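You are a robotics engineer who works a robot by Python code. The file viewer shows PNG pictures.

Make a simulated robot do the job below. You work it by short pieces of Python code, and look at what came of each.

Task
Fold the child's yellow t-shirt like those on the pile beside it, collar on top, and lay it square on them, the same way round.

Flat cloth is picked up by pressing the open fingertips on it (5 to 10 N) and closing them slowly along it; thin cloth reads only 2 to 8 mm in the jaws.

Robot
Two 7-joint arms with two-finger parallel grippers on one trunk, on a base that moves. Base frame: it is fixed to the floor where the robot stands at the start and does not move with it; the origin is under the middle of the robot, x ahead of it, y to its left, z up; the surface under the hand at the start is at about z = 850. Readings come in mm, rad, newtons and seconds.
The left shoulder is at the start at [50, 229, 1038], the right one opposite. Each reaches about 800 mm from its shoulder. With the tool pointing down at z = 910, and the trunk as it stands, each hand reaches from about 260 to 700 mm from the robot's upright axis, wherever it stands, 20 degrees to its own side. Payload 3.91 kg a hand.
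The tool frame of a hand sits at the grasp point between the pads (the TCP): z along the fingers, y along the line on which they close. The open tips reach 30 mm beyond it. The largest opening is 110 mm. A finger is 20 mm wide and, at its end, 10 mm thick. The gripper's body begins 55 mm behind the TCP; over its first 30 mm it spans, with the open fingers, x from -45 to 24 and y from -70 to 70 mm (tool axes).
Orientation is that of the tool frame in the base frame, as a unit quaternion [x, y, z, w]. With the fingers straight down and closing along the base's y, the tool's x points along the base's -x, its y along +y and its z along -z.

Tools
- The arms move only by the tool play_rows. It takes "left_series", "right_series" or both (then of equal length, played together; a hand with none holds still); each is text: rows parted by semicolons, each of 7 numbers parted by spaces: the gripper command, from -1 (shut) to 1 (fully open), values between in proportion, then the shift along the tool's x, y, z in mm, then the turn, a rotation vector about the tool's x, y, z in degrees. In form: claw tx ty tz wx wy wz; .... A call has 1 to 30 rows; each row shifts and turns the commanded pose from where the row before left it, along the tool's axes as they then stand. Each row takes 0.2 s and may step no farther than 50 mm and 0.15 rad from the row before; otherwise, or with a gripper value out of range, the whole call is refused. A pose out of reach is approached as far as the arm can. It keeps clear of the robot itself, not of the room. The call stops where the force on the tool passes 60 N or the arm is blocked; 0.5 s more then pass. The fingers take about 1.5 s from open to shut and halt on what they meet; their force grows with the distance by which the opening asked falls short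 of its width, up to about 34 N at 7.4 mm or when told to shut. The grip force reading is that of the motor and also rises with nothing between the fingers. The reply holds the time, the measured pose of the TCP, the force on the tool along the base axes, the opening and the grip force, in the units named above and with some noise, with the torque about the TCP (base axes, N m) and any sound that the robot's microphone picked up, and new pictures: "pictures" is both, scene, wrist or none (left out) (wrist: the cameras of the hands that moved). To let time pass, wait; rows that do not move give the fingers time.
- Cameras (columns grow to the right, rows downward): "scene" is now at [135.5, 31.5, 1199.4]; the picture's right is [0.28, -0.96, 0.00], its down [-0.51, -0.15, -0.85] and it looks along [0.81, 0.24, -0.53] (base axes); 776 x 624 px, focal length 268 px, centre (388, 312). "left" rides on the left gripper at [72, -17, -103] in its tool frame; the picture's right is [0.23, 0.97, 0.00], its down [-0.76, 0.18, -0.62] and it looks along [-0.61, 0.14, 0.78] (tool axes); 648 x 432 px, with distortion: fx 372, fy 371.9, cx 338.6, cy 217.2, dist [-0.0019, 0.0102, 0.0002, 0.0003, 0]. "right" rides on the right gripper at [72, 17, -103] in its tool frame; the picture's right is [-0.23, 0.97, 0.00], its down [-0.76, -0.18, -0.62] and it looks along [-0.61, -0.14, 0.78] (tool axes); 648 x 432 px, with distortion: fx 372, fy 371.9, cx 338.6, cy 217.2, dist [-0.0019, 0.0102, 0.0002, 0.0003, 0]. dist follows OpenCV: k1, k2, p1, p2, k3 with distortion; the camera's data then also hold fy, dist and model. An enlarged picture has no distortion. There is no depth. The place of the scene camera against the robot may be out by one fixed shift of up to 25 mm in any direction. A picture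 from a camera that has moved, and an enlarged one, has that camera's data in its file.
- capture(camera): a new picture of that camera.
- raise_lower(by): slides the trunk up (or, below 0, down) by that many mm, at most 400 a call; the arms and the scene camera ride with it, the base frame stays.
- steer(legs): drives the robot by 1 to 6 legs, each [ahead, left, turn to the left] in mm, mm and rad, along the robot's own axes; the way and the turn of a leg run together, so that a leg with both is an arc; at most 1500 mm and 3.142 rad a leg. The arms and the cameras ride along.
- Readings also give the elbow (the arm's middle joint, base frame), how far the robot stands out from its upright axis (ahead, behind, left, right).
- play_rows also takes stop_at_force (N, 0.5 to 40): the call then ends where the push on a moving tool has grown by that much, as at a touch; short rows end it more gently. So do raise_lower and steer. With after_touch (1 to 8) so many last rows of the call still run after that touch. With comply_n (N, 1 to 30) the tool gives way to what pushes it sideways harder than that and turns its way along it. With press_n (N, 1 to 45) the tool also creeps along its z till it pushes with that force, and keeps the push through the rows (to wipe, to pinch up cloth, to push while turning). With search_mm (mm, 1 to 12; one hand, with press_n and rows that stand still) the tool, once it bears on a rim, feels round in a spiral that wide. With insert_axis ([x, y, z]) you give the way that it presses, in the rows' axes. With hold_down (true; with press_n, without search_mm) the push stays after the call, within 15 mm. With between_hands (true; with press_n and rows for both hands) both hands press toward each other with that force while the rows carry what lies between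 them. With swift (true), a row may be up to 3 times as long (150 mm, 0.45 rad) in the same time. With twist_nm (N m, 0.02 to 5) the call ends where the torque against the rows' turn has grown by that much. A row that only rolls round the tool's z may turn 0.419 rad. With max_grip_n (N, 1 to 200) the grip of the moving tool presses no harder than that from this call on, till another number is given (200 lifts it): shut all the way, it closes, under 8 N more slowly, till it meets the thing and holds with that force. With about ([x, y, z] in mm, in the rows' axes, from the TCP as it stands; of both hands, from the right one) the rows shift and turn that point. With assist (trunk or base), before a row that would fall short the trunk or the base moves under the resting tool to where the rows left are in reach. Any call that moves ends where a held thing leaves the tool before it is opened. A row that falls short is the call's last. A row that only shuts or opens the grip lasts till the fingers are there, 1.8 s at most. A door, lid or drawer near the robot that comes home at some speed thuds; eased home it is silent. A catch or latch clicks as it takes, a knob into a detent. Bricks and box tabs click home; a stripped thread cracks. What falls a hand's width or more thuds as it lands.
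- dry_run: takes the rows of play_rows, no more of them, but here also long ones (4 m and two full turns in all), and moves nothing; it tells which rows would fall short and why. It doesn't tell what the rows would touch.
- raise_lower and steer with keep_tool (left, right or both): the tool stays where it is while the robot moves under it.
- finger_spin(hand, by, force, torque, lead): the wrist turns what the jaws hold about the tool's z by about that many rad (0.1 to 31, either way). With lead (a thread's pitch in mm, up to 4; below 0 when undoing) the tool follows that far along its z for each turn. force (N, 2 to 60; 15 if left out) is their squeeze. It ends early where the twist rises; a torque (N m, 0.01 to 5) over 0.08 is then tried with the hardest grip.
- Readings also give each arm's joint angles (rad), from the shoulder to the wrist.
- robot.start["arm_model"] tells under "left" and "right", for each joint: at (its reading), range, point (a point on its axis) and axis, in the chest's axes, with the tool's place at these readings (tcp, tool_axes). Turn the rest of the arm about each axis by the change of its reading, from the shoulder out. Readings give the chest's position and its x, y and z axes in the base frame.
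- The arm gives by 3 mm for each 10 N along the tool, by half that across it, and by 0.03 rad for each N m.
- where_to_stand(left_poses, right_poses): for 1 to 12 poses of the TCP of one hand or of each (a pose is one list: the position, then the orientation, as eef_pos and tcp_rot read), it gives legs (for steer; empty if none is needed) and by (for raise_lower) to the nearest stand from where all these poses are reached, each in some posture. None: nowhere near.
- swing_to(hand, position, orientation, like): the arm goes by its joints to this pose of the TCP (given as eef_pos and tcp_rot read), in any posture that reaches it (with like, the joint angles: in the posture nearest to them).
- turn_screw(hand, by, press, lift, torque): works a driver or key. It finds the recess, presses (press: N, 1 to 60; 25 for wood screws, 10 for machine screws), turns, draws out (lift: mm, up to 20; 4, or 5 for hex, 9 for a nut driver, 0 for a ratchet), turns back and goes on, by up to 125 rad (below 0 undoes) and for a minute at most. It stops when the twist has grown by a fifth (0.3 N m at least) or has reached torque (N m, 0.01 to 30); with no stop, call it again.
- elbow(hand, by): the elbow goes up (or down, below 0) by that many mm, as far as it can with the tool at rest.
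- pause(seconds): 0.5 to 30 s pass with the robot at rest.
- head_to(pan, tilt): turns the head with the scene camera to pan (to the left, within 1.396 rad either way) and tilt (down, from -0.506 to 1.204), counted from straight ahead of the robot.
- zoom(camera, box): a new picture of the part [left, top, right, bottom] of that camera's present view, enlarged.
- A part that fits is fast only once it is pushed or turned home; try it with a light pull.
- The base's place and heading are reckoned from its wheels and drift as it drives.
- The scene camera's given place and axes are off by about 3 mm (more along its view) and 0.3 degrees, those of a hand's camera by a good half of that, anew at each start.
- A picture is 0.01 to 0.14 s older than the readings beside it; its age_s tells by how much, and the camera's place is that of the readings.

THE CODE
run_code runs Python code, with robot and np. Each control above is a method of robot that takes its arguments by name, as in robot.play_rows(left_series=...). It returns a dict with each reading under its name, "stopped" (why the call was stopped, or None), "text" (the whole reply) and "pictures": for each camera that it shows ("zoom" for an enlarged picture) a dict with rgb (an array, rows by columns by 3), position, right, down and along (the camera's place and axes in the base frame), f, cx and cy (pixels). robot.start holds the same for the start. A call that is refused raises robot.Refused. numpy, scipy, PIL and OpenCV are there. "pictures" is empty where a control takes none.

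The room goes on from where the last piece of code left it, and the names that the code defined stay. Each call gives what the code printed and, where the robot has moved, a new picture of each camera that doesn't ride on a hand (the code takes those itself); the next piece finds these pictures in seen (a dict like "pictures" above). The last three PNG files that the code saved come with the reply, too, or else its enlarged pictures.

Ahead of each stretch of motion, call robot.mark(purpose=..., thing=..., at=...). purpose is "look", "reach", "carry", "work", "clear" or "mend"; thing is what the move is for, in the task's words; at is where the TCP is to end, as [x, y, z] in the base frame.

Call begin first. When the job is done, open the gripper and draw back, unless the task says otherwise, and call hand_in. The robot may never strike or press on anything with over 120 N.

Request:
begin()

```text
The code runs in /workdir/runs/start0.
clock: 0.0
left_eef_pos: [343.1, 242.5, 1166.9]
left_tcp_rot: [-0.004, 1.0, 0.0, 0.001]
left_force: [0.0, 0.0, 0.0]
left_moment: [0.0, 0.0, 0.0]
left_width: 109.9
left_gripper_force: 0.0
left_joint angles: [-0.182, 2.454, 0.768, 1.696, 2.515, -1.777, 0.686]
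left_elbow: [108.9, 415.0, 1279.9]
right_eef_pos: [491.3, -56.8, 1151.7]
right_tcp_rot: [0.0, 1.0, 0.002, 0.004]
right_force: [0.0, 0.0, 0.0]
right_moment: [0.0, 0.0, 0.0]
right_width: 109.9
right_gripper_force: 0.0
right_joint angles: [2.44, 0.075, -2.157, 0.946, -0.623, 1.758, -2.445]
right_elbow: [259.2, -235.9, 1268.0]
trunk travel left (down, up): [-258.0, 245.0]
robot x, y, heading: [-4.0, 4.9, -0.001]
stands out: [540.0, 300.0, 490.0, 310.0]
chest position: [-0.0, 0.0, 1037.8]
chest axes: [[1.0, 0.0, 0.0], [0.0, 1.0, 0.0], [0.0, 0.0, 1.0]]
head pan, tilt: [0.29, 0.559]
at 0 s; pictures: scene
```

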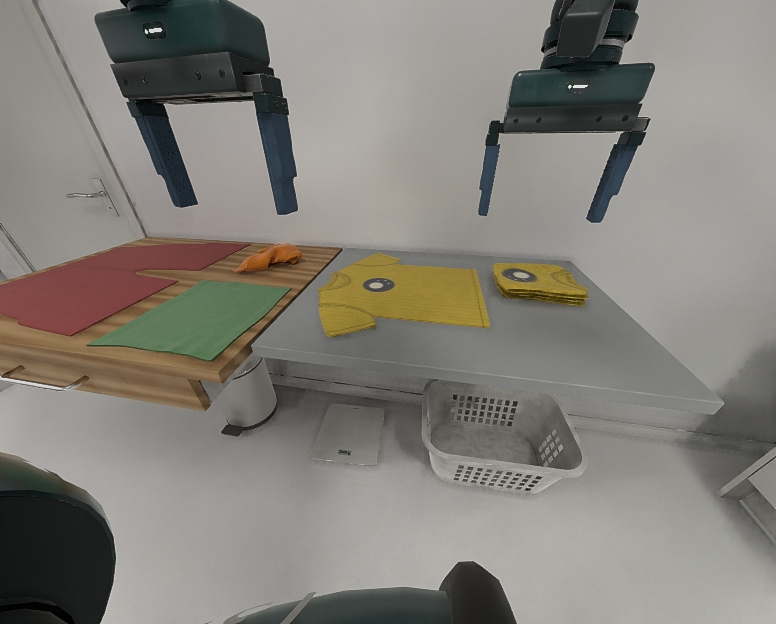

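```python
from PIL import Image
import cv2, json
print(robot.start.keys())
print(robot.start['pictures'].keys())
p=robot.start['pictures']['scene']
print({k:v for k,v in p.items() if k!='rgb'})
z1=robot.zoom(camera='scene',box=[300,230,510,360])
z2=robot.zoom(camera='scene',box=[480,240,610,330])
print(z1['text'])
print({k:v for k,v in z1['pictures']['zoom'].items() if k!='rgb'}, z1['pictures']['zoom']['rgb'].shape)
print(robot.start['arm_model'])
```

```text
dict_keys(['stopped', 'text', 'clock', 'left_eef_pos', 'left_tcp_rot', 'left_force', 'left_moment', 'left_width', 'left_gripper_force', 'left_joint angles', 'left_elbow', 'right_eef_pos', 'right_tcp_rot', 'right_force', 'right_moment', 'right_width', 'right_gripper_force', 'right_joint angles', 'right_elbow', 'trunk travel left (down, up)', 'robot x, y, heading', 'stands out', 'chest position', 'chest axes', 'head pan, tilt', 'pictures', 'arm_model'])
dict_keys(['scene', 'right', 'left'])
{'position': array([ 135.5,   31.5, 1199.4]), 'right': array([ 0.2848, -0.9586,  0.    ]), 'down': array([-0.5079, -0.1509, -0.8481]), 'along': array([ 0.813 ,  0.2416, -0.5298]), 'f': 268.2, 'cx': 388.0, 'cy': 312.0, 'age_s': 0.05}
3.70 times; it has an f, cx and cy of its own
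{'position': array([ 135.5,   31.5, 1199.4]), 'right': array([ 0.2848, -0.9586,  0.    ]), 'down': array([-0.5079, -0.1509, -0.8481]), 'along': array([ 0.813 ,  0.2416, -0.5298]), 'f': 991.1, 'cx': 325.2, 'cy': 374.8, 'age_s': 0.05} (624, 776, 3)
{'left': {'at': [-0.18186, 2.45446, 0.76829, 1.69698, 2.51432, -1.7764, 0.68522], 'range': [[-1.15192, 2.96706], [-0.40143, 2.56563], [-2.56563, 2.56563], [0.03491, 2.51327], [-2.86234, 2.86234], [-2.00713, 2.00713], [-3.00197, 3.00197]], 'point': [[50.0, 164.6, 0.0], [50.0, 229.0, 0.0], [63.0, 288.0, 70.7], [109.1, 414.9, 241.8], [187.1, 367.3, 277.3], [342.8, 242.3, 319.2], [342.8, 242.3, 264.2]], 'axis': [[0.0, -1.0, 0.0], [0.9835, 0.0, -0.1809], [-0.1398, -0.6344, -0.7603], [0.6009, 0.5559, -0.5744], [-0.7631, 0.6128, -0.2054], [-0.6261, -0.7797, -0.0001], [-0.0009, 0.0007, 1.0]], 'slides': [False, False, False, False, False, False, False], 'tcp': [343.0, 242.2, 129.2], 'tool_axes': [[-1.0, -0.0086, -0.0009], [-0.0086, 1.0, -0.0007], [0.0009, -0.0007, -1.0]]}, 'right': {'at': [2.43927, 0.0747, -2.15723, 0.94544, -0.62221, 1.7572, -2.44573], 'range': [[-1.15192, 2.96706], [-0.40143, 2.56563], [-2.56563, 2.56563], [0.03491, 2.51327], [-2.86234, 2.86234], [-2.00713, 2.00713], [-3.00197, 3.00197]], 'point': [[50.0, -164.6, 0.0], [50.0, -229.0, 0.0], [109.9, -235.9, 70.8], [258.9, -235.5, 229.8], [336.2, -186.0, 264.4], [489.6, -57.6, 304.1], [490.1, -57.4, 249.1]], 'axis': [[0.0, -1.0, 0.0], [0.7634, 0.0, -0.6459], [0.6441, -0.0747, 0.7613], [-0.6092, 0.5518, 0.5696], [0.7522, 0.6297, 0.1944], [-0.6415, 0.7671, -0.0026], [0.0088, 0.0039, -1.0]], 'slides': [False, False, False, False, False, False, False], 'tcp': [491.3, -56.8, 114.1], 'tool_axes': [[-1.0, -0.0005, -0.0088], [-0.0006, 1.0, 0.0039], [0.0088, 0.0039, -1.0]]}}
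at 0 s; pictures: 002_zoom.png, 003_zoom.png
```

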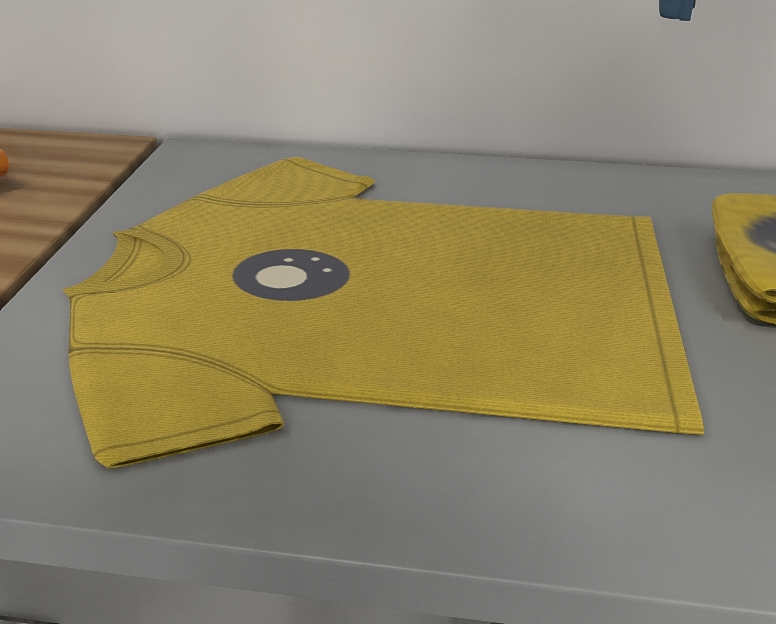

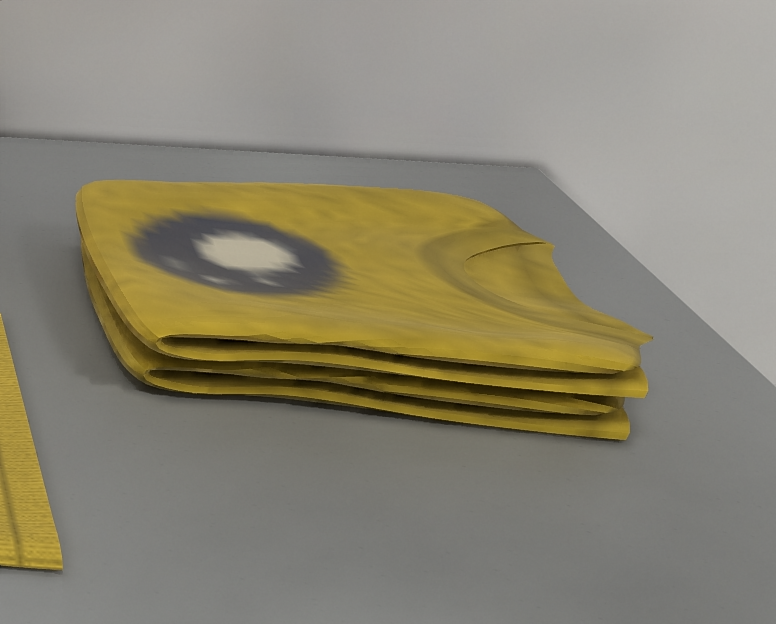

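```python
L=robot.capture(camera='left')['pictures']['left']
R=robot.capture(camera='right')['pictures']['right']
for p in (L,R): print({k:v for k,v in p.items() if k!='rgb'})
Image.fromarray(L['rgb']).resize((1296,864),Image.LANCZOS).save('L.png')
Image.fromarray(R['rgb']).resize((1296,864),Image.LANCZOS).save('R.png')
def ray(p,u,v):
    x=(u-p['cx'])/p['f']; y=(v-p['cy'])/p.get('fy',p['f'])
    return p['right']*x+p['down']*y+p['along']
def onz(p,u,v,z):
    d=ray(p,u,v); t=(z-p['position'][2])/d[2]
    return p['position']+t*d
def proj(p,X):
    d=np.array(X,float)-p['position']
    zz=d@p['along']
    return np.array([p['cx']+p['f']*(d@p['right'])/zz, p['cy']+p.get('fy',p['f'])*(d@p['down'])/zz])
def topview(p,z,x0,x1,y0,y1,s=1.5):
    # image: up = +x, left=+y
    H=int((x1-x0)*s); W=int((y1-y0)*s)
    xs=x1-(np.arange(H)+.5)/s; ys=y1-(np.arange(W)+.5)/s
    X,Y=np.meshgrid(xs,ys,indexing='ij')
    P=np.stack([X,Y,np.full_like(X,z)],-1)-p['position']
    zz=P@p['along']
    u=p['cx']+p['f']*(P@p['right'])/zz; v=p['cy']+p.get('fy',p['f'])*(P@p['down'])/zz
    u[zz<=0]=-1
    return cv2.remap(np.ascontiguousarray(p['rgb']),u.astype(np.float32),v.astype(np.float32),cv2.INTER_CUBIC)
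def grid(im,x0,x1,y0,y1,s=1.5,step=50):
    im=im.copy()
    ov=im.copy()
    for x in range(int(np.ceil(x0/step))*step,int(x1)+1,step):
        r=int((x1-x)*s); cv2.line(ov,(0,r),(im.shape[1],r),(0,255,255),1); cv2.putText(im,str(x),(2,r-2),0,0.4,(255,0,0),1);cv2.putText(ov,str(x),(2,r-2),0,0.4,(255,0,0),1)
    for y in range(int(np.ceil(y0/step))*step,int(y1)+1,step):
        c=int((y1-y)*s); cv2.line(ov,(c,0),(c,im.shape[0]),(0,255,255),1); cv2.putText(im,str(y),(c+2,12),0,0.4,(255,0,0),1);cv2.putText(ov,str(y),(c+2,12),0,0.4,(255,0,0),1)
    return cv2.addWeighted(im,0.7,ov,0.3,0)
z3=robot.zoom(camera='scene',box=[240,200,730,430])['pictures']['zoom']
box=(350,1100,-500,500)
Image.fromarray(grid(topview(z3,850,*box,s=1.2),*box,s=1.2)).save('top.png')
```

```text
{'position': array([ 270. ,  225.1, 1270.7]), 'right': array([-0.2361,  0.9718, -0.001 ]), 'down': array([0.7592, 0.1851, 0.624 ]), 'along': array([ 0.6065,  0.1466, -0.7815]), 'f': 372.0, 'cx': 338.6, 'cy': 217.2, 'fy': 371.9, 'dist': array([-0.0019,  0.0102,  0.0002,  0.0003,  0.    ]), 'model': 'radial', 'age_s': 0.026}
{'position': array([ 418.5,  -39.7, 1256.4]), 'right': array([0.2261, 0.9741, 0.0058]), 'down': array([ 0.7561, -0.1793,  0.6294]), 'along': array([ 0.6142, -0.1379, -0.777 ]), 'f': 372.0, 'cx': 338.6, 'cy': 217.2, 'fy': 371.9, 'dist': array([-0.0019,  0.0102,  0.0002,  0.0003,  0.    ]), 'model': 'radial', 'age_s': 0.03}
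at 0 s; pictures: L.png, R.png, top.png
```

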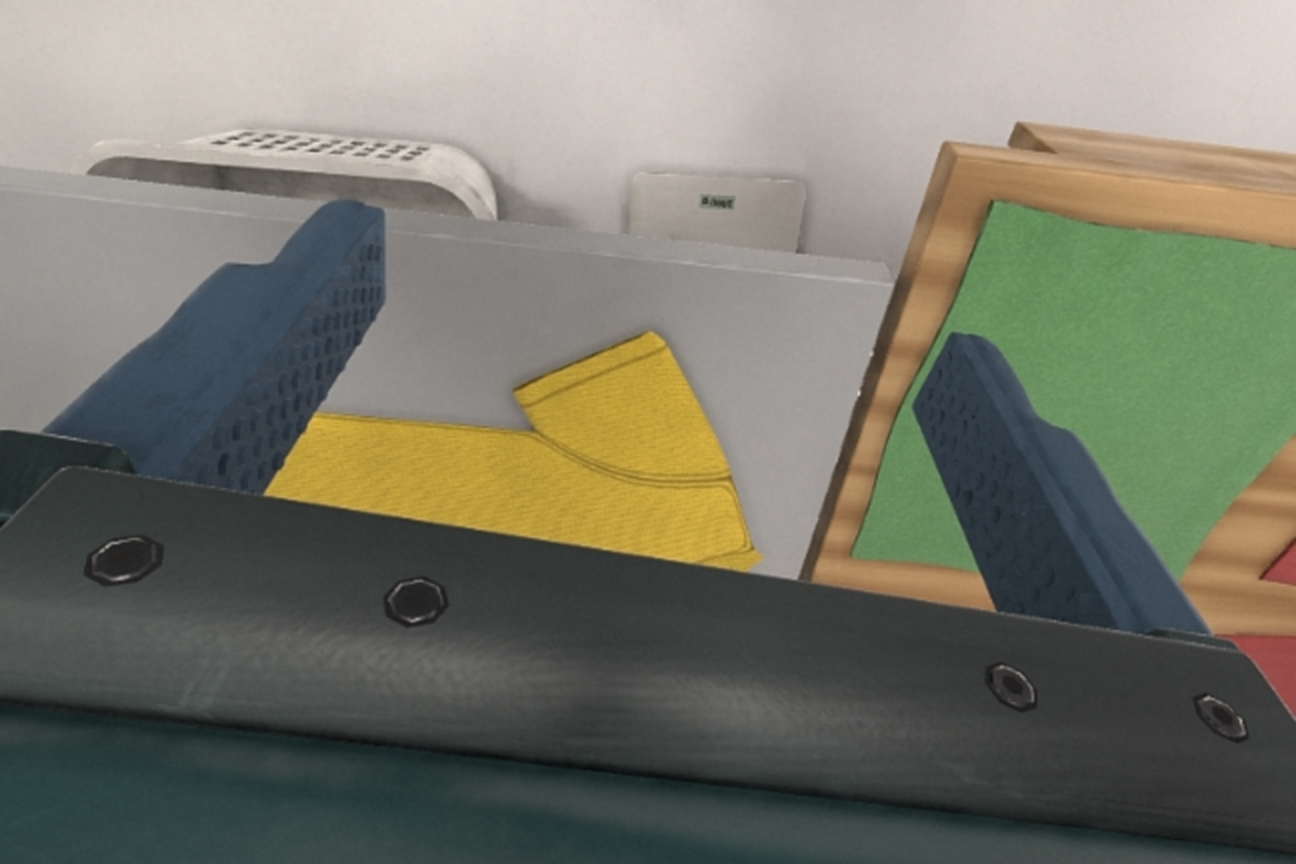

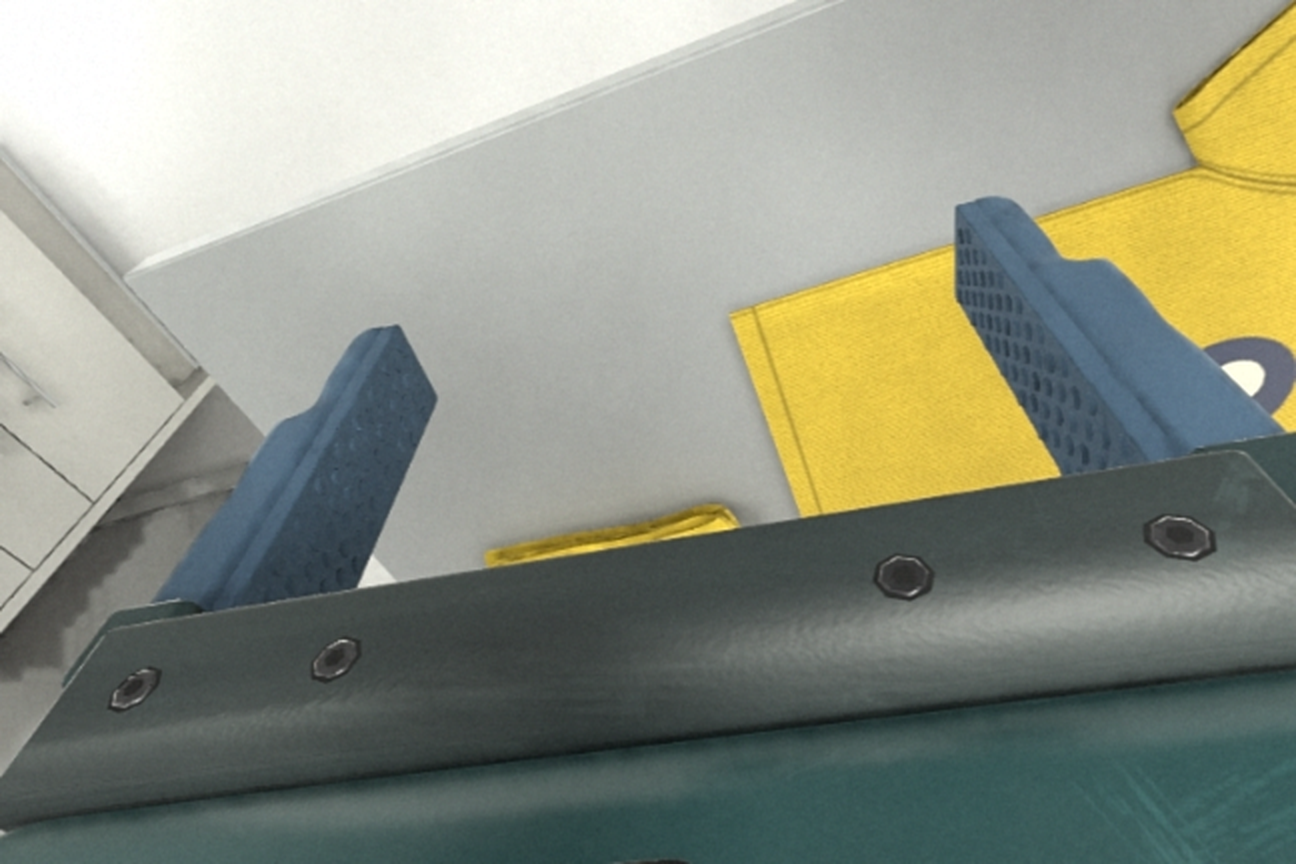

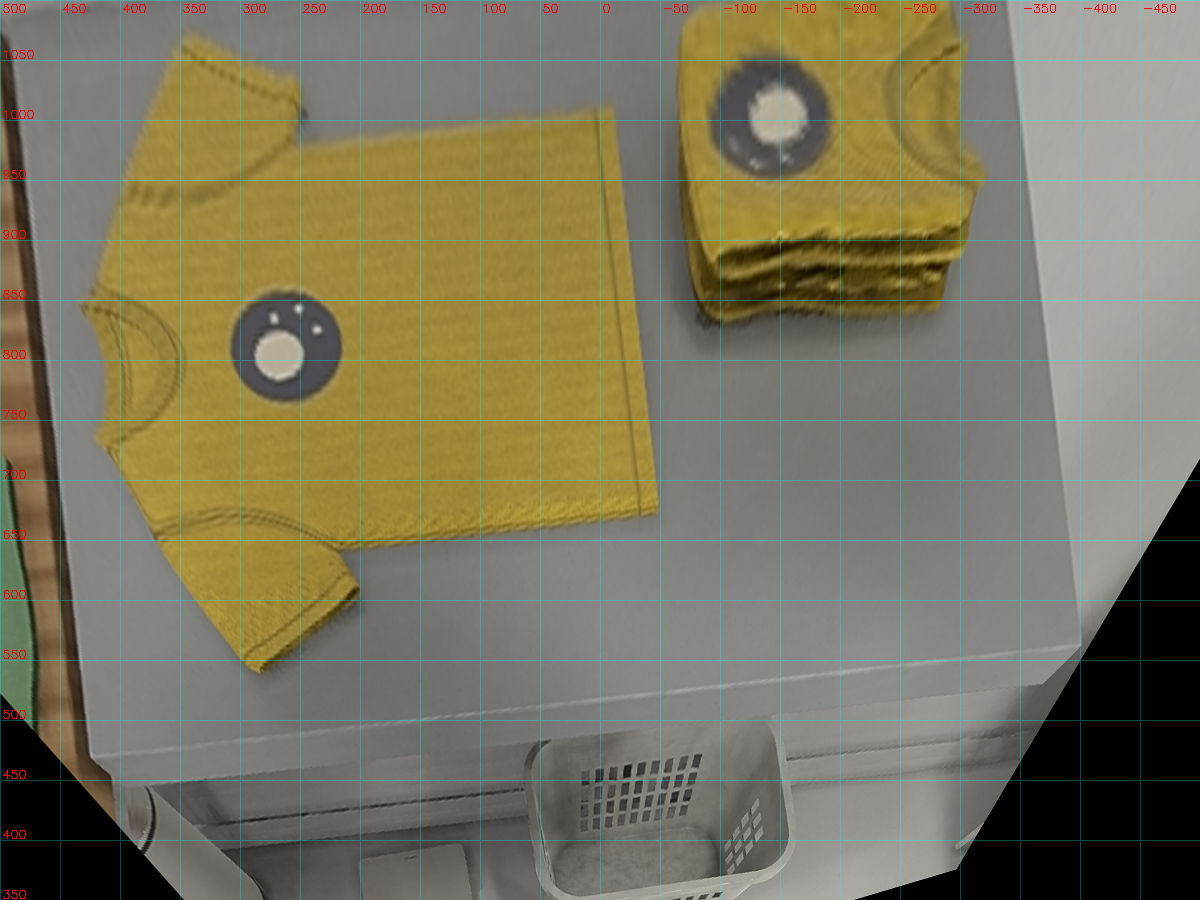

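```python
box=(400,1250,-500,550)
Image.fromarray(grid(topview(z3,850,*box,s=1.1),*box,s=1.1)).save('top.png')
b2=(400,950,-500,550)
a=grid(topview(L,850,*b2,s=1.1),*b2,s=1.1); b=grid(topview(R,850,*b2,s=1.1),*b2,s=1.1)
Image.fromarray(np.vstack([a,b])).save('top2.png')
zp=robot.zoom(camera='scene',box=[485,255,595,315])['pictures']['zoom']
im=zp['rgb'].astype(float); im=255*(im/255)**0.7
Image.fromarray(im.clip(0,255).astype(np.uint8)).resize((1552,1248),Image.LANCZOS).save('pile.png')
```

```text
at 0 s; pictures: top.png, top2.png, pile.png
```

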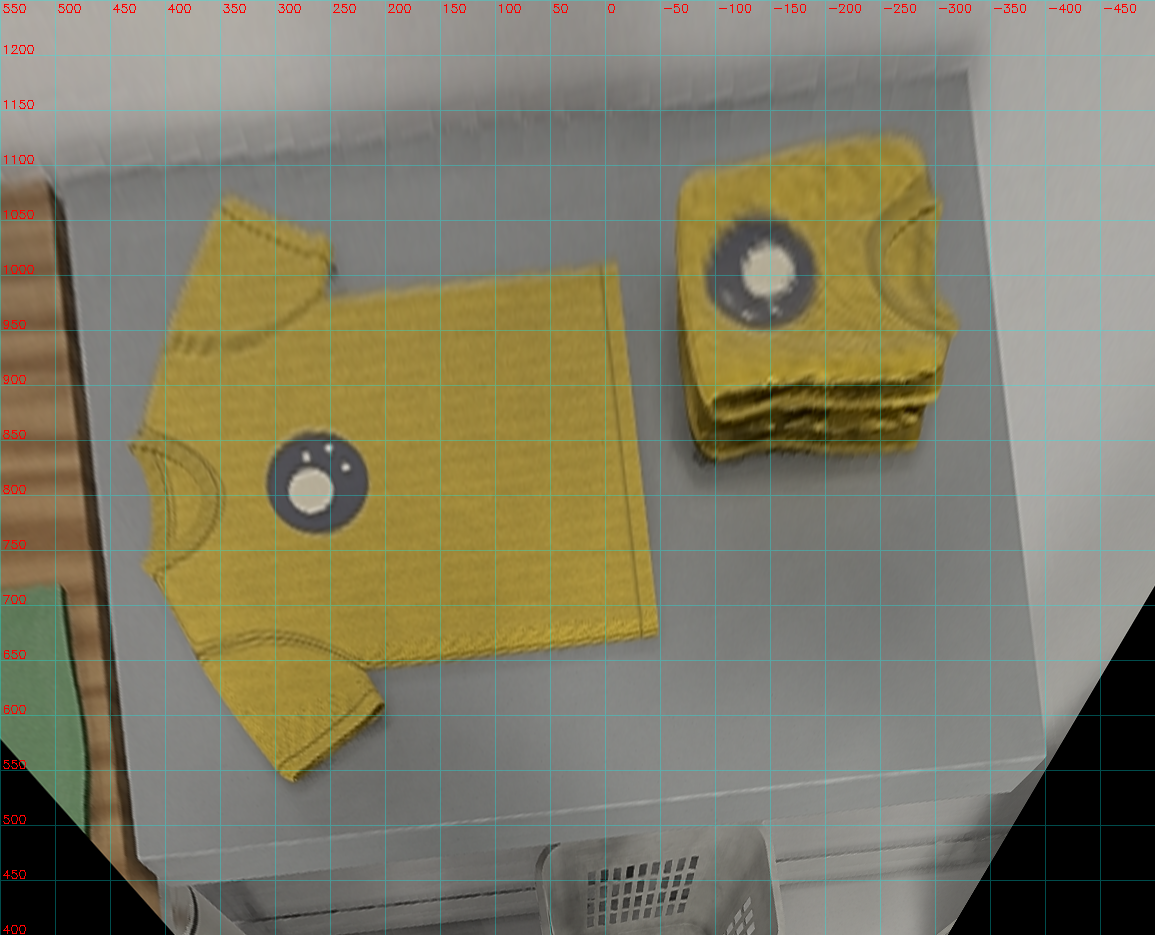

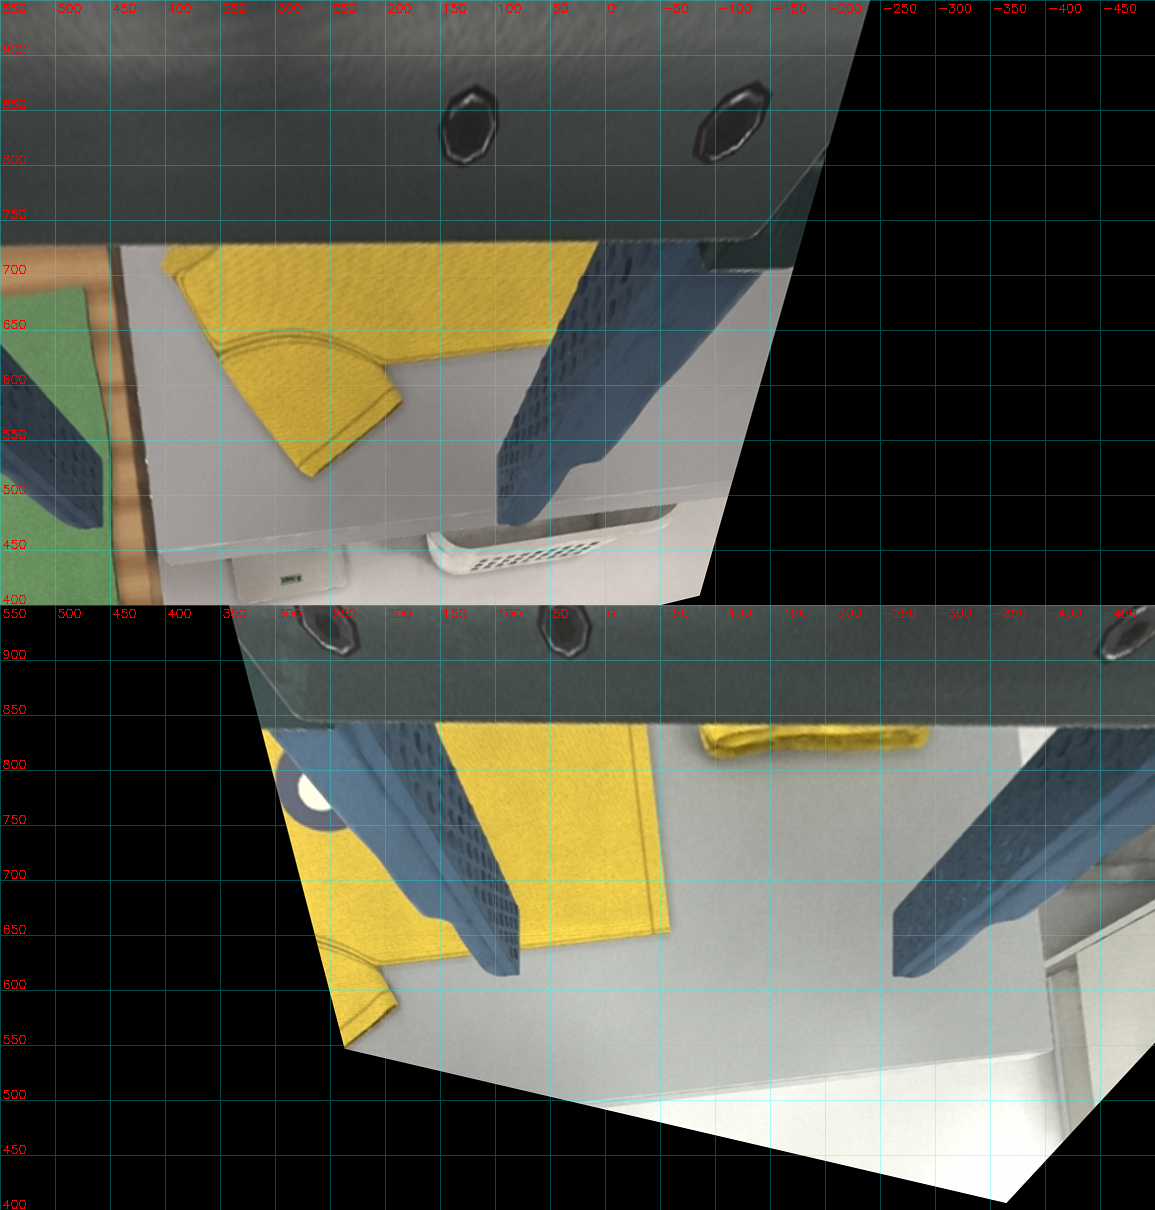

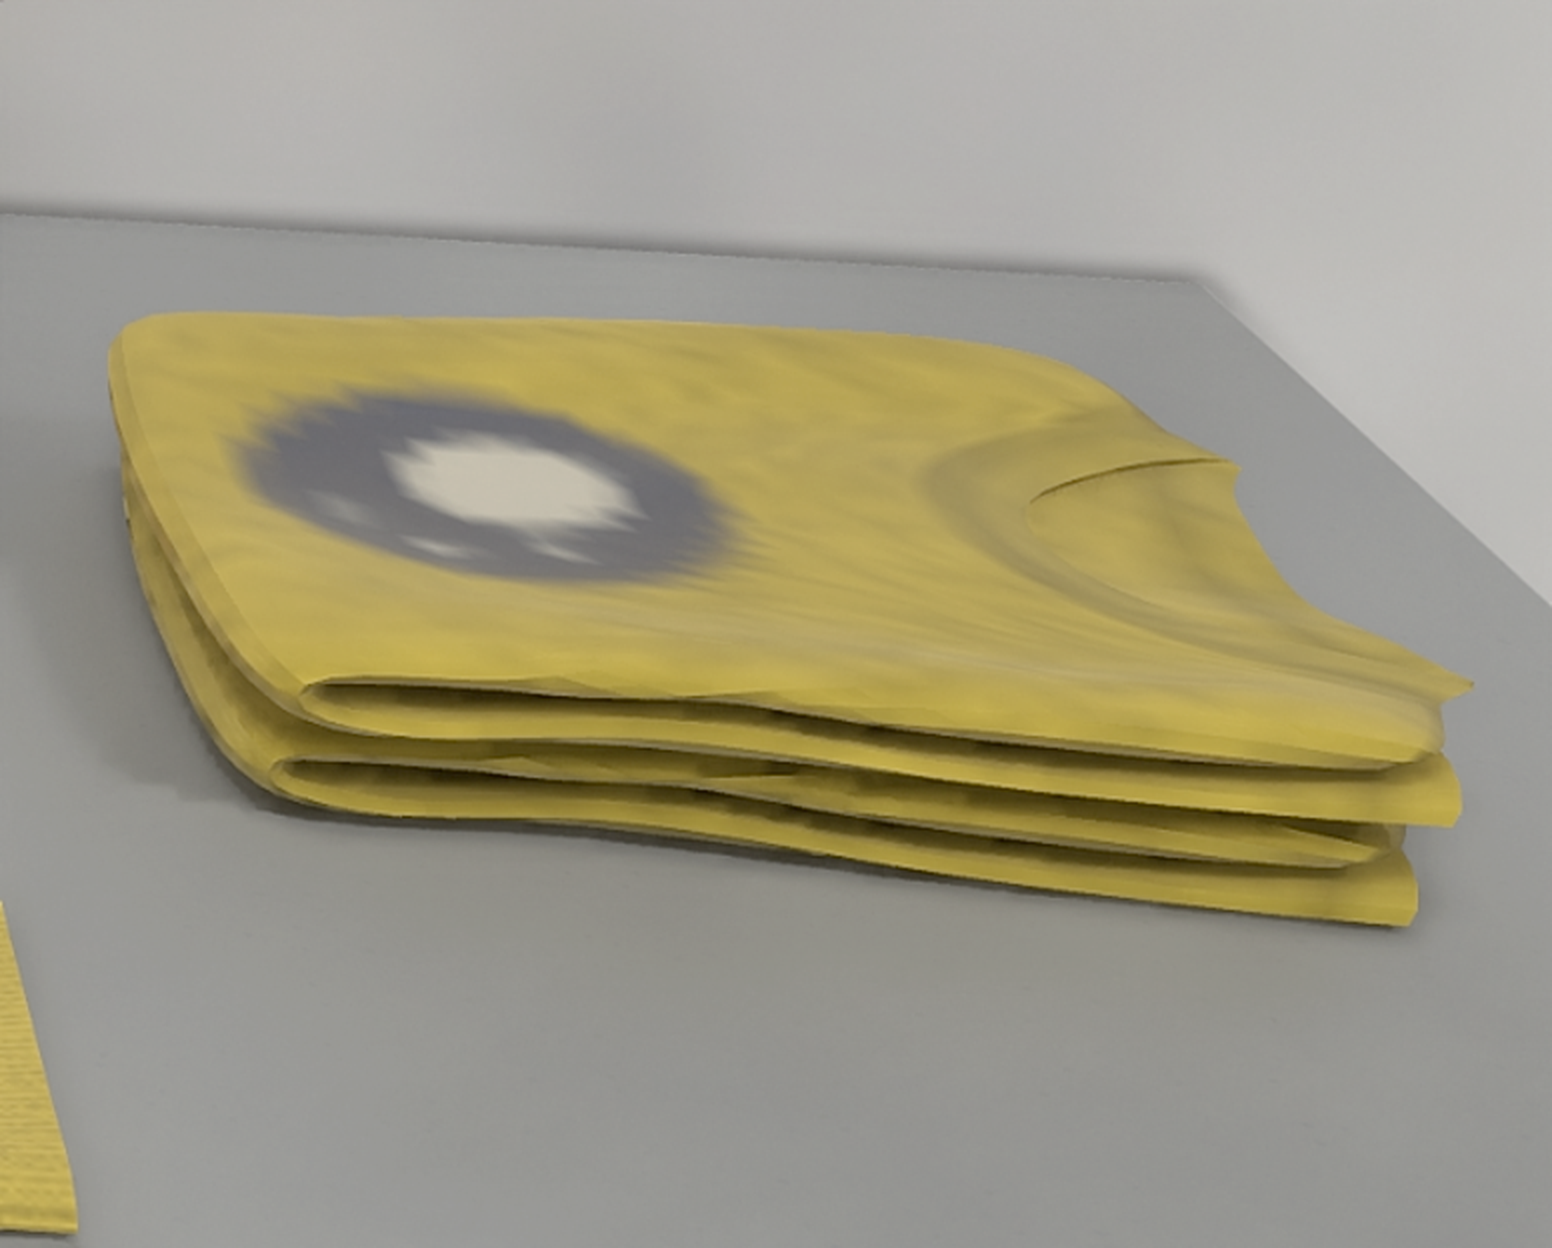

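```python
zc=robot.zoom(camera='scene',box=[310,250,420,340])['pictures']['zoom']
zl=robot.zoom(camera='left',box=[230,110,470,300])['pictures']['zoom']
zr=robot.zoom(camera='right',box=[330,0,648,270])['pictures']['zoom']
for n,p in (('a',zc),('b',zl),('c',zr)):
    Image.fromarray(p['rgb']).save(n+'.png'); print(p['rgb'].shape,{k:v for k,v in p.items() if k!='rgb'})
```

```text
(624, 776, 3) {'position': array([ 135.5,   31.5, 1199.4]), 'right': array([ 0.2848, -0.9586,  0.    ]), 'down': array([-0.5079, -0.1509, -0.8481]), 'along': array([ 0.813 ,  0.2416, -0.5298]), 'f': 1859.5, 'cx': 547.5, 'cy': 429.9, 'age_s': 0.05}
(436, 648, 3) {'position': array([ 270. ,  225.1, 1270.7]), 'right': array([-0.2361,  0.9718, -0.001 ]), 'down': array([0.7592, 0.1851, 0.624 ]), 'along': array([ 0.6065,  0.1466, -0.7815]), 'f': 853.6, 'cx': 297.8, 'cy': 246.1, 'age_s': 0.026}
(436, 648, 3) {'position': array([ 418.5,  -39.7, 1256.4]), 'right': array([0.2261, 0.9741, 0.0058]), 'down': array([ 0.7561, -0.1793,  0.6294]), 'along': array([ 0.6142, -0.1379, -0.777 ]), 'f': 601.1, 'cx': 102.4, 'cy': 350.8, 'age_s': 0.03}
at 0 s; pictures: a.png, b.png, c.png
```

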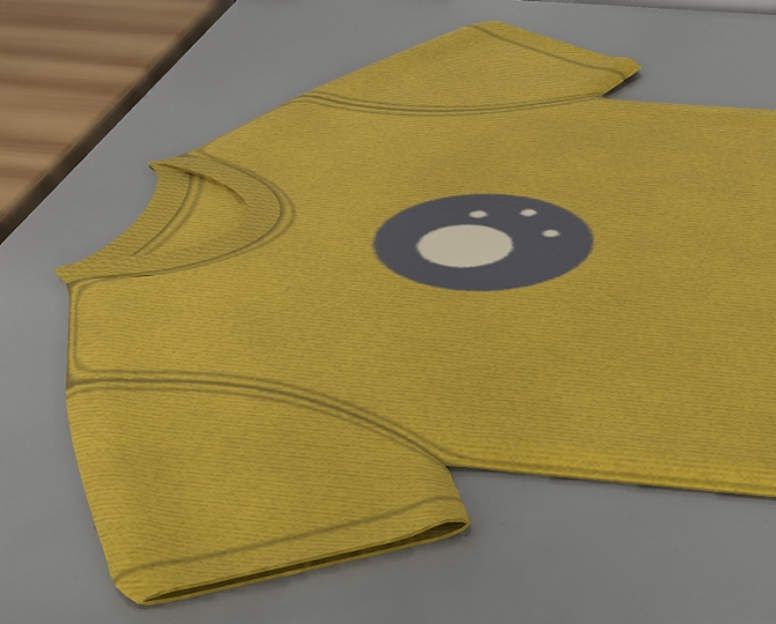

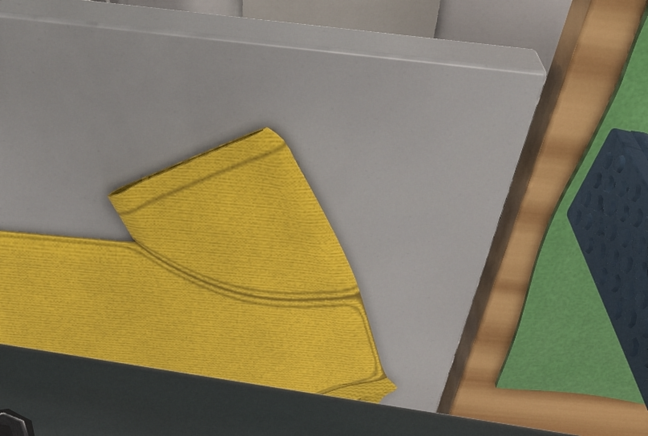

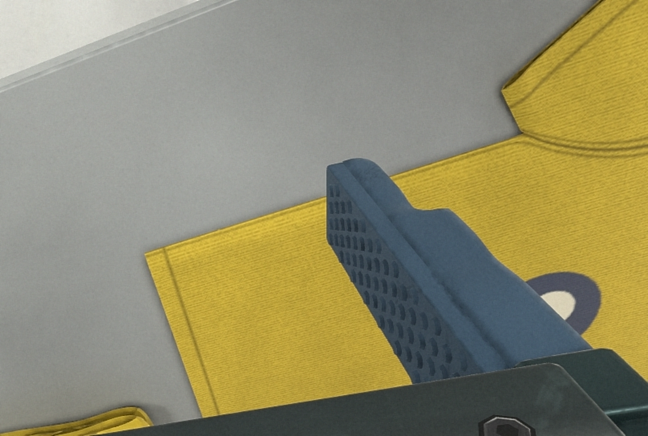

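```python
from scipy.optimize import least_squares
from scipy.spatial.transform import Rotation as Rot, Slerp
S0=robot.start['pictures']['scene']; Z1=z1['pictures']['zoom']
obs={ 'armpit':[(zc,'s',447,466),(zl,'h',135,242),(zr,'h',522,134)],
 'cuff_in':[(zc,'s',467,521),(zl,'h',108,196),(zr,'h',501,92)],
 'cuff_out':[(zc,'s',143,602),(zl,'h',268,128)],
 'collar':[(zc,'s',56,271),(zl,'h',398,388)],
 'shoulder':[(zc,'s',67,388),(zl,'h',359,293)],
 'hem':[(Z1,'s',704,433),(zr,'h',145,253)],
 'tabL':[(S0,'s',251,346),(zl,'h',545,73)],
 'tabR':[(S0,'s',723,402),(R,'h',62.5,137.5)]}
names=list(obs)
def res(q):
    sh=q[:3]; zt=q[3]; r=[]
    for i,n in enumerate(names):
        X=np.array([q[4+2*i],q[5+2*i],zt+(0 if n.startswith('tab') else 4)])
        for p,k,u,v in obs[n]:
            pp=dict(p); 
            if k=='s': pp['position']=p['position']+sh
            r+=list((proj(pp,X)-[u,v])/p['f']*500)
    return np.array(r)
q0=[0,0,0,850]
for n in names:
    p,k,u,v=obs[n][-1]; q0+=list(onz(p,u,v,850)[:2])
s=least_squares(res,q0); print(s.x[:4].round(1),np.abs(s.fun).max()); print(dict(zip(names,s.x[4:].reshape(-1,2).round(1).tolist())))
s2=least_squares(lambda q:np.r_[res(q),(q[3]-850)*10],q0); print(s2.x[:4].round(1),np.abs(s2.fun).max()); print(dict(zip(names,s2.x[4:].reshape(-1,2).round(1).tolist())))
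for n,(u,v,z) in dict(basketL=(437,478,0),basketR=(537,493,0),basketrim=(500,466,250),scale=(312,459,0),scale2=(377,465,0),bin=(232,436,0),cab=(718,494,0),cab2=(776,545,0),woodcorner=(222,377,850),wood2=(211,409,700)).items():
    print(n,onz(S0,u,v,z).round())
```

```text
[-14.3 -10.1  -4.5 848.1] 2.160106418148693
{'armpit': [618.6, 204.6], 'cuff_in': [586.9, 185.8], 'cuff_out': [516.6, 266.9], 'collar': [706.3, 404.0], 'shoulder': [624.2, 351.9], 'hem': [651.2, -58.0], 'tabL': [448.8, 407.4], 'tabR': [545.5, -406.5]}
[-13.8  -9.9  -3.7 850. ] 2.4845383699373116
{'armpit': [617.6, 203.9], 'cuff_in': [586.0, 185.2], 'cuff_out': [515.6, 266.6], 'collar': [704.5, 403.0], 'shoulder': [622.7, 351.2], 'hem': [650.1, -57.7], 'tabL': [448.1, 406.5], 'tabR': [544.8, -405.0]}
basketL [762.   1.   0.]
basketR [ 819. -396.    0.]
basketrim [ 733. -198.  250.]
scale [683. 551.   0.]
scale2 [741. 262.   0.]
bin [672. 980.   0.]
cab [ 1024. -1097.     0.]
cab2 [  878. -1177.     0.]
woodcorner [380. 411. 850.]
wood2 [399. 521. 700.]
at 0 s; pictures: none, as the robot has not moved
```

```python
robot.mark(purpose='look',thing="child's yellow t-shirt",at=[343,242,1167])
r=robot.head_to(pan=0.0,tilt=0.95)
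print(r['text'])
p=r['pictures']['scene']; print({k:v for k,v in p.items() if k!='rgb'})
```

```text
clock: 1.3
left_eef_pos: [343.1, 242.5, 1166.9]
left_tcp_rot: [-0.004, 1.0, 0.0, 0.001]
left_force: [-0.2, -0.2, 0.0]
left_moment: [0.02, -0.02, 0.0]
left_width: 109.9
left_gripper_force: 0.1
left_joint angles: [-0.182, 2.454, 0.768, 1.696, 2.515, -1.777, 0.686]
left_elbow: [108.9, 415.0, 1279.9]
right_eef_pos: [491.3, -56.8, 1151.7]
right_tcp_rot: [0.0, 1.0, 0.002, 0.004]
right_force: [0.1, 0.0, 0.0]
right_moment: [0.01, 0.01, 0.0]
right_width: 109.9
right_gripper_force: 0.1
right_joint angles: [2.44, 0.075, -2.157, 0.946, -0.623, 1.758, -2.445]
right_elbow: [259.2, -235.9, 1268.0]
trunk travel left (down, up): [-258.0, 245.0]
robot x, y, heading: [-4.0, 4.9, -0.001]
stands out: [540.0, 300.0, 490.0, 310.0]
chest position: [-0.0, 0.0, 1037.8]
chest axes: [[1.0, 0.0, 0.0], [0.0, 1.0, 0.0], [0.0, 0.0, 1.0]]
head pan, tilt: [0.0, 0.951]
{'position': array([ 116.5,    0. , 1160. ]), 'right': array([ 6.e-04, -1.e+00,  0.e+00]), 'down': array([-8.139e-01, -5.000e-04, -5.810e-01]), 'along': array([ 5.810e-01,  3.000e-04, -8.139e-01]), 'f': 268.2, 'cx': 388.0, 'cy': 312.0, 'age_s': 0.048}
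at 1 s; pictures: scene
```

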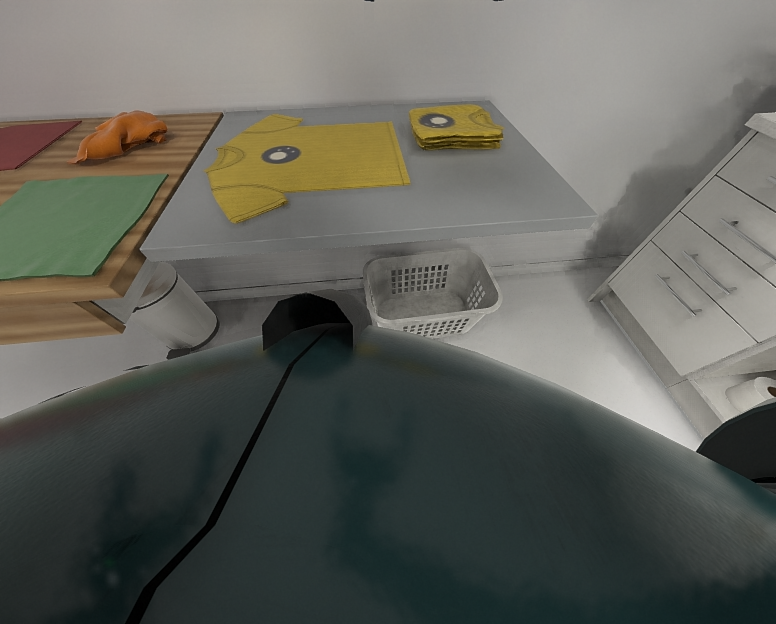

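```python
SH=np.array([-14.,-10.,-4.])
ANG=np.radians(6.8); O=np.array([496.5,0.75,0])
RT=Rot.from_euler('z',ANG); EU=RT.apply([1,0,0]); EV=RT.apply([0,1,0])
def T2B(p): return O+RT.apply(np.array(p,float))
def B2T(p): return RT.inv().apply(np.array(p,float)-O)
def fixs(p,head=0.0):
    q=dict(p); q['position']=p['position']+Rot.from_euler('z',head).apply(SH); return q
def camT(p):
    q=dict(p); q['position']=B2T(p['position'])
    for k in ('right','down','along'): q[k]=RT.inv().apply(p[k])
    return q
AM=robot.start['arm_model']
def fk(h,q,full=False):
    m=AM[h]; Rm=np.eye(3); t=np.zeros(3); pts=[];axs=[]
    for i in range(7):
        a=np.array(m['axis'][i]); a=a/np.linalg.norm(a); p=np.array(m['point'][i])
        pts.append(Rm@p+t); axs.append(Rm@a)
        Ri=Rot.from_rotvec(a*(q[i]-m['at'][i])).as_matrix()
        t=Rm@(p-Ri@p)+t; Rm=Rm@Ri
    P=Rm@np.array(m['tcp'])+t; Rt=Rm@np.array(m['tool_axes']).T
    return (P,Rt,np.array(pts),np.array(axs)) if full else (P,Rt)
def ik(h,P,Rw,q0,w=0.02,it=80):
    lo,hi=np.array(AM[h]['range']).T; q=np.array(q0,float); Rw=Rw.as_matrix()
    for _ in range(it):
        p,Rm,pts,axs=fk(h,q,True)
        e=np.r_[(P-p)/300,Rot.from_matrix(Rw@Rm.T).as_rotvec()]
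        J=np.vstack([np.cross(axs,p-pts).T/300,axs.T])
        mid=(lo+hi)/2; half=(hi-lo)/2; s=(q-mid)/half
        g=-w*s**5*3
        Ji=J.T@np.linalg.inv(J@J.T+1e-3*np.eye(6))
        dq=Ji@e+(np.eye(7)-Ji@J)@g
        dq*=min(1,0.3/np.abs(dq).max()); q=np.clip(q+dq,lo+0.02,hi-0.02)
    p,Rm,pts,axs=fk(h,q,True)
    return q,np.linalg.norm(P-p),np.linalg.norm(Rot.from_matrix(Rw@Rm.T).as_rotvec()),pts[3]
RD=Rot.from_quat([0,1,0,0])
def ori(yaw=0,fwd=0,left=0):
    # fingers down, yawed; then leaned so that they point ahead (fwd) / to the left (left), degrees
    return Rot.from_euler('x',left,degrees=True)*Rot.from_euler('y',-fwd,degrees=True)*Rot.from_euler('z',yaw,degrees=True)*RD
print(ori(0,30).apply([0,0,1]),ori(0,0,30).apply([0,0,1]),ori(-90).apply([1,0,0]))
cz=1138
for h,sg,yaw in (('left',1,-90),('left',1,90),('right',-1,-90),('right',-1,90)):
    q=np.array(AM[h]['at']); print(h,yaw)
    for P,o in [((480,sg*200,1200),ori(yaw/2)),((520,sg*200,1100),ori(yaw)),((609,sg*200,880),ori(yaw)),((650,sg*200,1080),ori(yaw,25)),((700,sg*200,1255),ori(yaw,50)),((520,sg*200,1090),ori(yaw,40)),((320,sg*200,890),ori(yaw,30))]:
        q,e,a,el=ik(h,np.array(P)-[0,0,cz],o,q); print('  ',P,q.round(2),round(e,1),round(a,3),(el+[0,0,cz]).round())
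```

```text
[ 0.5        0.        -0.8660254] [ 0.         0.5       -0.8660254] [-2.22044605e-16  1.00000000e+00  0.00000000e+00]
left -90
   (480, 200, 1200) [-0.79  2.55  1.15  1.36  2.19 -1.75 -0.07] 10.6 0.03 [ 245.  388. 1321.]
   (520, 200, 1100) [-0.96  2.55  1.09  1.39  2.09 -1.55 -0.87] 12.3 0.034 [ 274.  388. 1282.]
   (609, 200, 880) [-1.13  2.55  0.81  1.1   2.15 -1.09 -1.07] 155.0 0.316 [ 295.  391. 1238.]
   (650, 200, 1080) [-1.13  2.55  1.16  1.18  1.73 -1.19 -0.91] 58.4 0.113 [ 295.  388. 1244.]
   (700, 200, 1255) [-1.01  2.55  1.32  1.02  1.51 -1.1  -0.93] 96.6 0.159 [ 279.  387. 1276.]
   (520, 200, 1090) [-0.74  2.38  0.88  2.    1.4  -0.99 -0.31] 0.0 0.0 [ 218.  431. 1304.]
   (320, 200, 890) [-1.01  2.4   0.51  2.49  0.61 -1.1   0.54] 56.6 0.135 [ 258.  431. 1249.]
left 90
   (480, 200, 1200) [-0.78  2.55  1.15  1.36  2.19 -1.75  1.5 ] 10.9 0.031 [ 244.  388. 1321.]
   (520, 200, 1100) [-0.95  2.55  1.07  1.39  2.1  -1.54  2.26] 14.2 0.039 [ 272.  388. 1285.]
   (609, 200, 880) [-1.13  2.55  0.8   1.1   2.16 -1.09  2.07] 154.7 0.316 [ 295.  391. 1238.]
   (650, 200, 1080) [-1.13  2.55  1.16  1.18  1.74 -1.19  2.23] 58.7 0.114 [ 295.  388. 1244.]
   (700, 200, 1255) [-1.01  2.55  1.32  1.02  1.51 -1.1   2.21] 96.7 0.159 [ 279.  387. 1276.]
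   (520, 200, 1090) [-0.79  2.36  0.95  2.    1.37 -1.04  2.82] 0.0 0.0 [ 222.  437. 1292.]
   (320, 200, 890) [-1.13  2.14  0.93  2.49  0.75 -1.36  2.98] 113.1 0.368 [ 219.  481. 1204.]
right -90
   (480, -200, 1200) [ 2.3   0.58 -1.89  1.36 -1.01  1.8  -1.61] 0.0 0.0 [ 256. -384. 1312.]
   (520, -200, 1100) [ 2.06  0.6  -1.85  1.39 -1.19  1.66 -0.83] 0.0 0.0 [ 288. -389. 1257.]
   (609, -200, 880) [ 1.52  0.4  -1.73  0.92 -1.5   1.4  -1.05] 0.0 0.0 [ 343. -331. 1120.]
   (650, -200, 1080) [ 1.83  0.51 -1.65  1.16 -1.65  1.36 -0.91] 0.0 0.0 [ 321. -363. 1208.]
   (700, -200, 1255) [ 2.02  0.42 -1.58  0.96 -1.8   1.2  -0.98] 0.0 0.0 [ 313. -338. 1263.]
   (520, -200, 1090) [ 1.89  0.9  -1.63  2.   -1.94  1.36 -0.42] 0.0 0.0 [ 249. -459. 1203.]
   (320, -200, 890) [ 1.3   1.12 -1.75  2.49 -2.53  1.47  0.02] 49.3 0.135 [ 196. -500. 1094.]
right 90
   (480, -200, 1200) [ 2.04  0.61 -1.47  1.36 -1.25  1.99 -2.98] 2.2 0.101 [ 286. -390. 1260.]
   (520, -200, 1100) [ 1.71  0.6  -1.29  1.39 -1.52  1.94 -2.98] 0.3 0.919 [ 313. -388. 1180.]
   (609, -200, 880) [ 1.48  0.4  -1.64  0.93 -1.57  1.43 -2.98] 0.5 1.202 [ 342. -332. 1111.]
   (650, -200, 1080) [ 1.88  0.51 -1.75  1.16 -1.58  1.31 -2.98] 0.4 1.068 [ 318. -362. 1221.]
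   (700, -200, 1255) [ 2.14  0.41 -1.85  0.97 -1.59  1.09 -2.98] 0.5 1.125 [ 299. -334. 1291.]
   (520, -200, 1090) [ 2.54  0.65 -2.46  2.   -1.67  0.83 -2.98] 0.2 0.438 [ 206. -407. 1340.]
   (320, -200, 890) [ 1.81  1.   -2.29  2.49 -2.51  1.3  -2.89] 52.5 0.135 [ 228. -482. 1169.]
at 1 s; pictures: none, as the robot has not moved
```

```python
for cz in (1138,1188,1238):
  print('cz',cz)
  for h,sg,yaw,q in (('left',1,-90,[2.06,0.6,-1.85,1.39,1.95,-1.66,-0.83]),('right',-1,-90,AM['right']['at'])):
    q=np.array(q); print(h,yaw)
    for P,o in [((480,sg*200,1200),ori(yaw)),((609,sg*200,880),ori(yaw)),((650,sg*200,1080),ori(yaw,25)),((730,sg*200,1255),ori(yaw,55)),((520,sg*200,1090),ori(yaw,40)),((340,sg*200,890),ori(yaw,30))]:
        q,e,a,el=ik(h,np.array(P)-[0,0,cz],o,q); print('  ',P,q.round(2),round(e,1),round(a,3),(el+[0,0,cz]).round())
```

```text
cz 1138
left -90
   (480, 200, 1200) [ 2.22  0.6  -1.76  1.36  2.05 -1.86 -0.79] 0.0 0.0 [ 265.  388. 1295.]
   (609, 200, 880) [ 1.47  0.4  -1.62  0.92  1.55 -1.45 -1.05] 0.0 0.0 [ 342.  332. 1108.]
   (650, 200, 1080) [ 1.75  0.51 -1.51  1.16  1.39 -1.42 -0.92] 0.0 0.0 [ 325.  364. 1190.]
   (730, 200, 1255) [ 1.89  0.36 -1.35  0.85  1.11 -1.17 -1.05] 0.0 0.0 [ 331.  320. 1235.]
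   (520, 200, 1090) [ 1.76  0.9  -1.47  2.    1.16 -1.44 -0.45] 0.0 0.0 [ 255.  459. 1179.]
   (340, 200, 890) [ 1.21  1.1  -1.62  2.49  0.65 -1.47 -0.05] 24.0 0.066 [ 198.  496. 1081.]
right -90
   (480, -200, 1200) [ 2.31  0.58 -1.91  1.36 -1.    1.79 -0.83] 0.0 0.0 [ 254. -383. 1315.]
   (609, -200, 880) [ 1.53  0.4  -1.76  0.92 -1.48  1.39 -1.05] 0.0 0.0 [ 343. -330. 1123.]
   (650, -200, 1080) [ 1.83  0.51 -1.65  1.16 -1.64  1.36 -0.91] 0.0 0.0 [ 321. -363. 1209.]
   (730, -200, 1255) [ 1.98  0.37 -1.58  0.86 -1.84  1.08 -1.01] 0.0 0.0 [ 322. -322. 1256.]
   (520, -200, 1090) [ 1.89  0.9  -1.63  2.   -1.94  1.36 -0.42] 0.0 0.0 [ 248. -459. 1203.]
   (340, -200, 890) [ 1.32  1.1  -1.73  2.49 -2.48  1.44 -0.01] 24.4 0.066 [ 204. -496. 1096.]
cz 1188
left -90
   (480, 200, 1200) [ 2.12  0.66 -1.74  1.49  1.99 -1.78 -0.74] 0.0 0.0 [ 270.  404. 1320.]
   (609, 200, 880) [ 1.37  0.37 -1.59  0.85  1.49 -1.38 -1.08] 0.0 0.0 [ 341.  322. 1129.]
   (650, 200, 1080) [ 1.65  0.54 -1.49  1.21  1.32 -1.37 -0.88] 0.0 0.0 [ 326.  371. 1211.]
   (730, 200, 1255) [ 1.79  0.43 -1.34  1.    1.04 -1.14 -0.95] 0.0 0.0 [ 332.  341. 1255.]
   (520, 200, 1090) [ 1.61  0.91 -1.45  2.04  1.02 -1.39 -0.41] 0.0 0.0 [ 255.  462. 1198.]
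   (340, 200, 890) [ 0.99  1.07 -1.59  2.47  0.45 -1.41 -0.07] 0.0 0.0 [ 188.  492. 1097.]
right -90
   (480, -200, 1200) [ 2.23  0.64 -1.9   1.49 -1.06  1.7  -0.78] 0.0 0.0 [ 260. -399. 1342.]
   (609, -200, 880) [ 1.43  0.36 -1.73  0.85 -1.53  1.32 -1.08] 0.0 0.0 [ 343. -321. 1143.]
   (650, -200, 1080) [ 1.74  0.54 -1.65  1.21 -1.72  1.29 -0.87] 0.0 0.0 [ 323. -371. 1232.]
   (730, -200, 1255) [ 1.91  0.44 -1.6   1.01 -1.92  1.03 -0.9 ] 0.0 0.0 [ 323. -343. 1283.]
   (520, -200, 1090) [ 1.77  0.91 -1.65  2.04 -2.07  1.31 -0.36] 0.0 0.0 [ 251. -462. 1227.]
   (340, -200, 890) [ 1.11  1.07 -1.72  2.47 -2.68  1.38 -0.01] 0.0 0.0 [ 198. -491. 1112.]
cz 1238
left -90
   (480, 200, 1200) [ 2.02  0.71 -1.73  1.58  1.91 -1.7  -0.7 ] 0.0 0.0 [ 275.  415. 1344.]
   (609, 200, 880) [ 1.27  0.31 -1.56  0.73  1.44 -1.31 -1.14] 0.0 0.0 [ 338.  304. 1150.]
   (650, 200, 1080) [ 1.54  0.55 -1.47  1.23  1.24 -1.31 -0.86] 0.0 0.0 [ 325.  373. 1231.]
   (730, 200, 1255) [ 1.68  0.48 -1.33  1.11  0.95 -1.1  -0.88] 0.0 0.0 [ 332.  354. 1275.]
   (520, 200, 1090) [ 1.45  0.92 -1.43  2.06  0.88 -1.35 -0.39] 0.0 0.0 [ 253.  463. 1215.]
   (340, 200, 890) [ 0.8   1.04 -1.55  2.36  0.3  -1.34 -0.08] 0.0 0.0 [ 175.  486. 1116.]
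right -90
   (480, -200, 1200) [ 2.14  0.68 -1.9   1.58 -1.14  1.62 -0.73] 0.0 0.0 [ 266. -410. 1368.]
   (609, -200, 880) [ 1.33  0.3  -1.71  0.73 -1.57  1.26 -1.13] 0.0 0.0 [ 342. -303. 1163.]
   (650, -200, 1080) [ 1.64  0.55 -1.65  1.23 -1.79  1.22 -0.83] 0.0 0.0 [ 324. -374. 1256.]
   (730, -200, 1255) [ 1.83  0.49 -1.62  1.11 -2.01  0.98 -0.8 ] 0.0 0.0 [ 324. -357. 1311.]
   (520, -200, 1090) [ 1.64  0.92 -1.66  2.06 -2.21  1.26 -0.31] 0.0 0.0 [ 254. -463. 1250.]
   (340, -200, 890) [ 0.95  1.03 -1.72  2.36 -2.83  1.31 -0.  ] 0.0 0.0 [ 191. -485. 1133.]
at 1 s; pictures: none, as the robot has not moved
```

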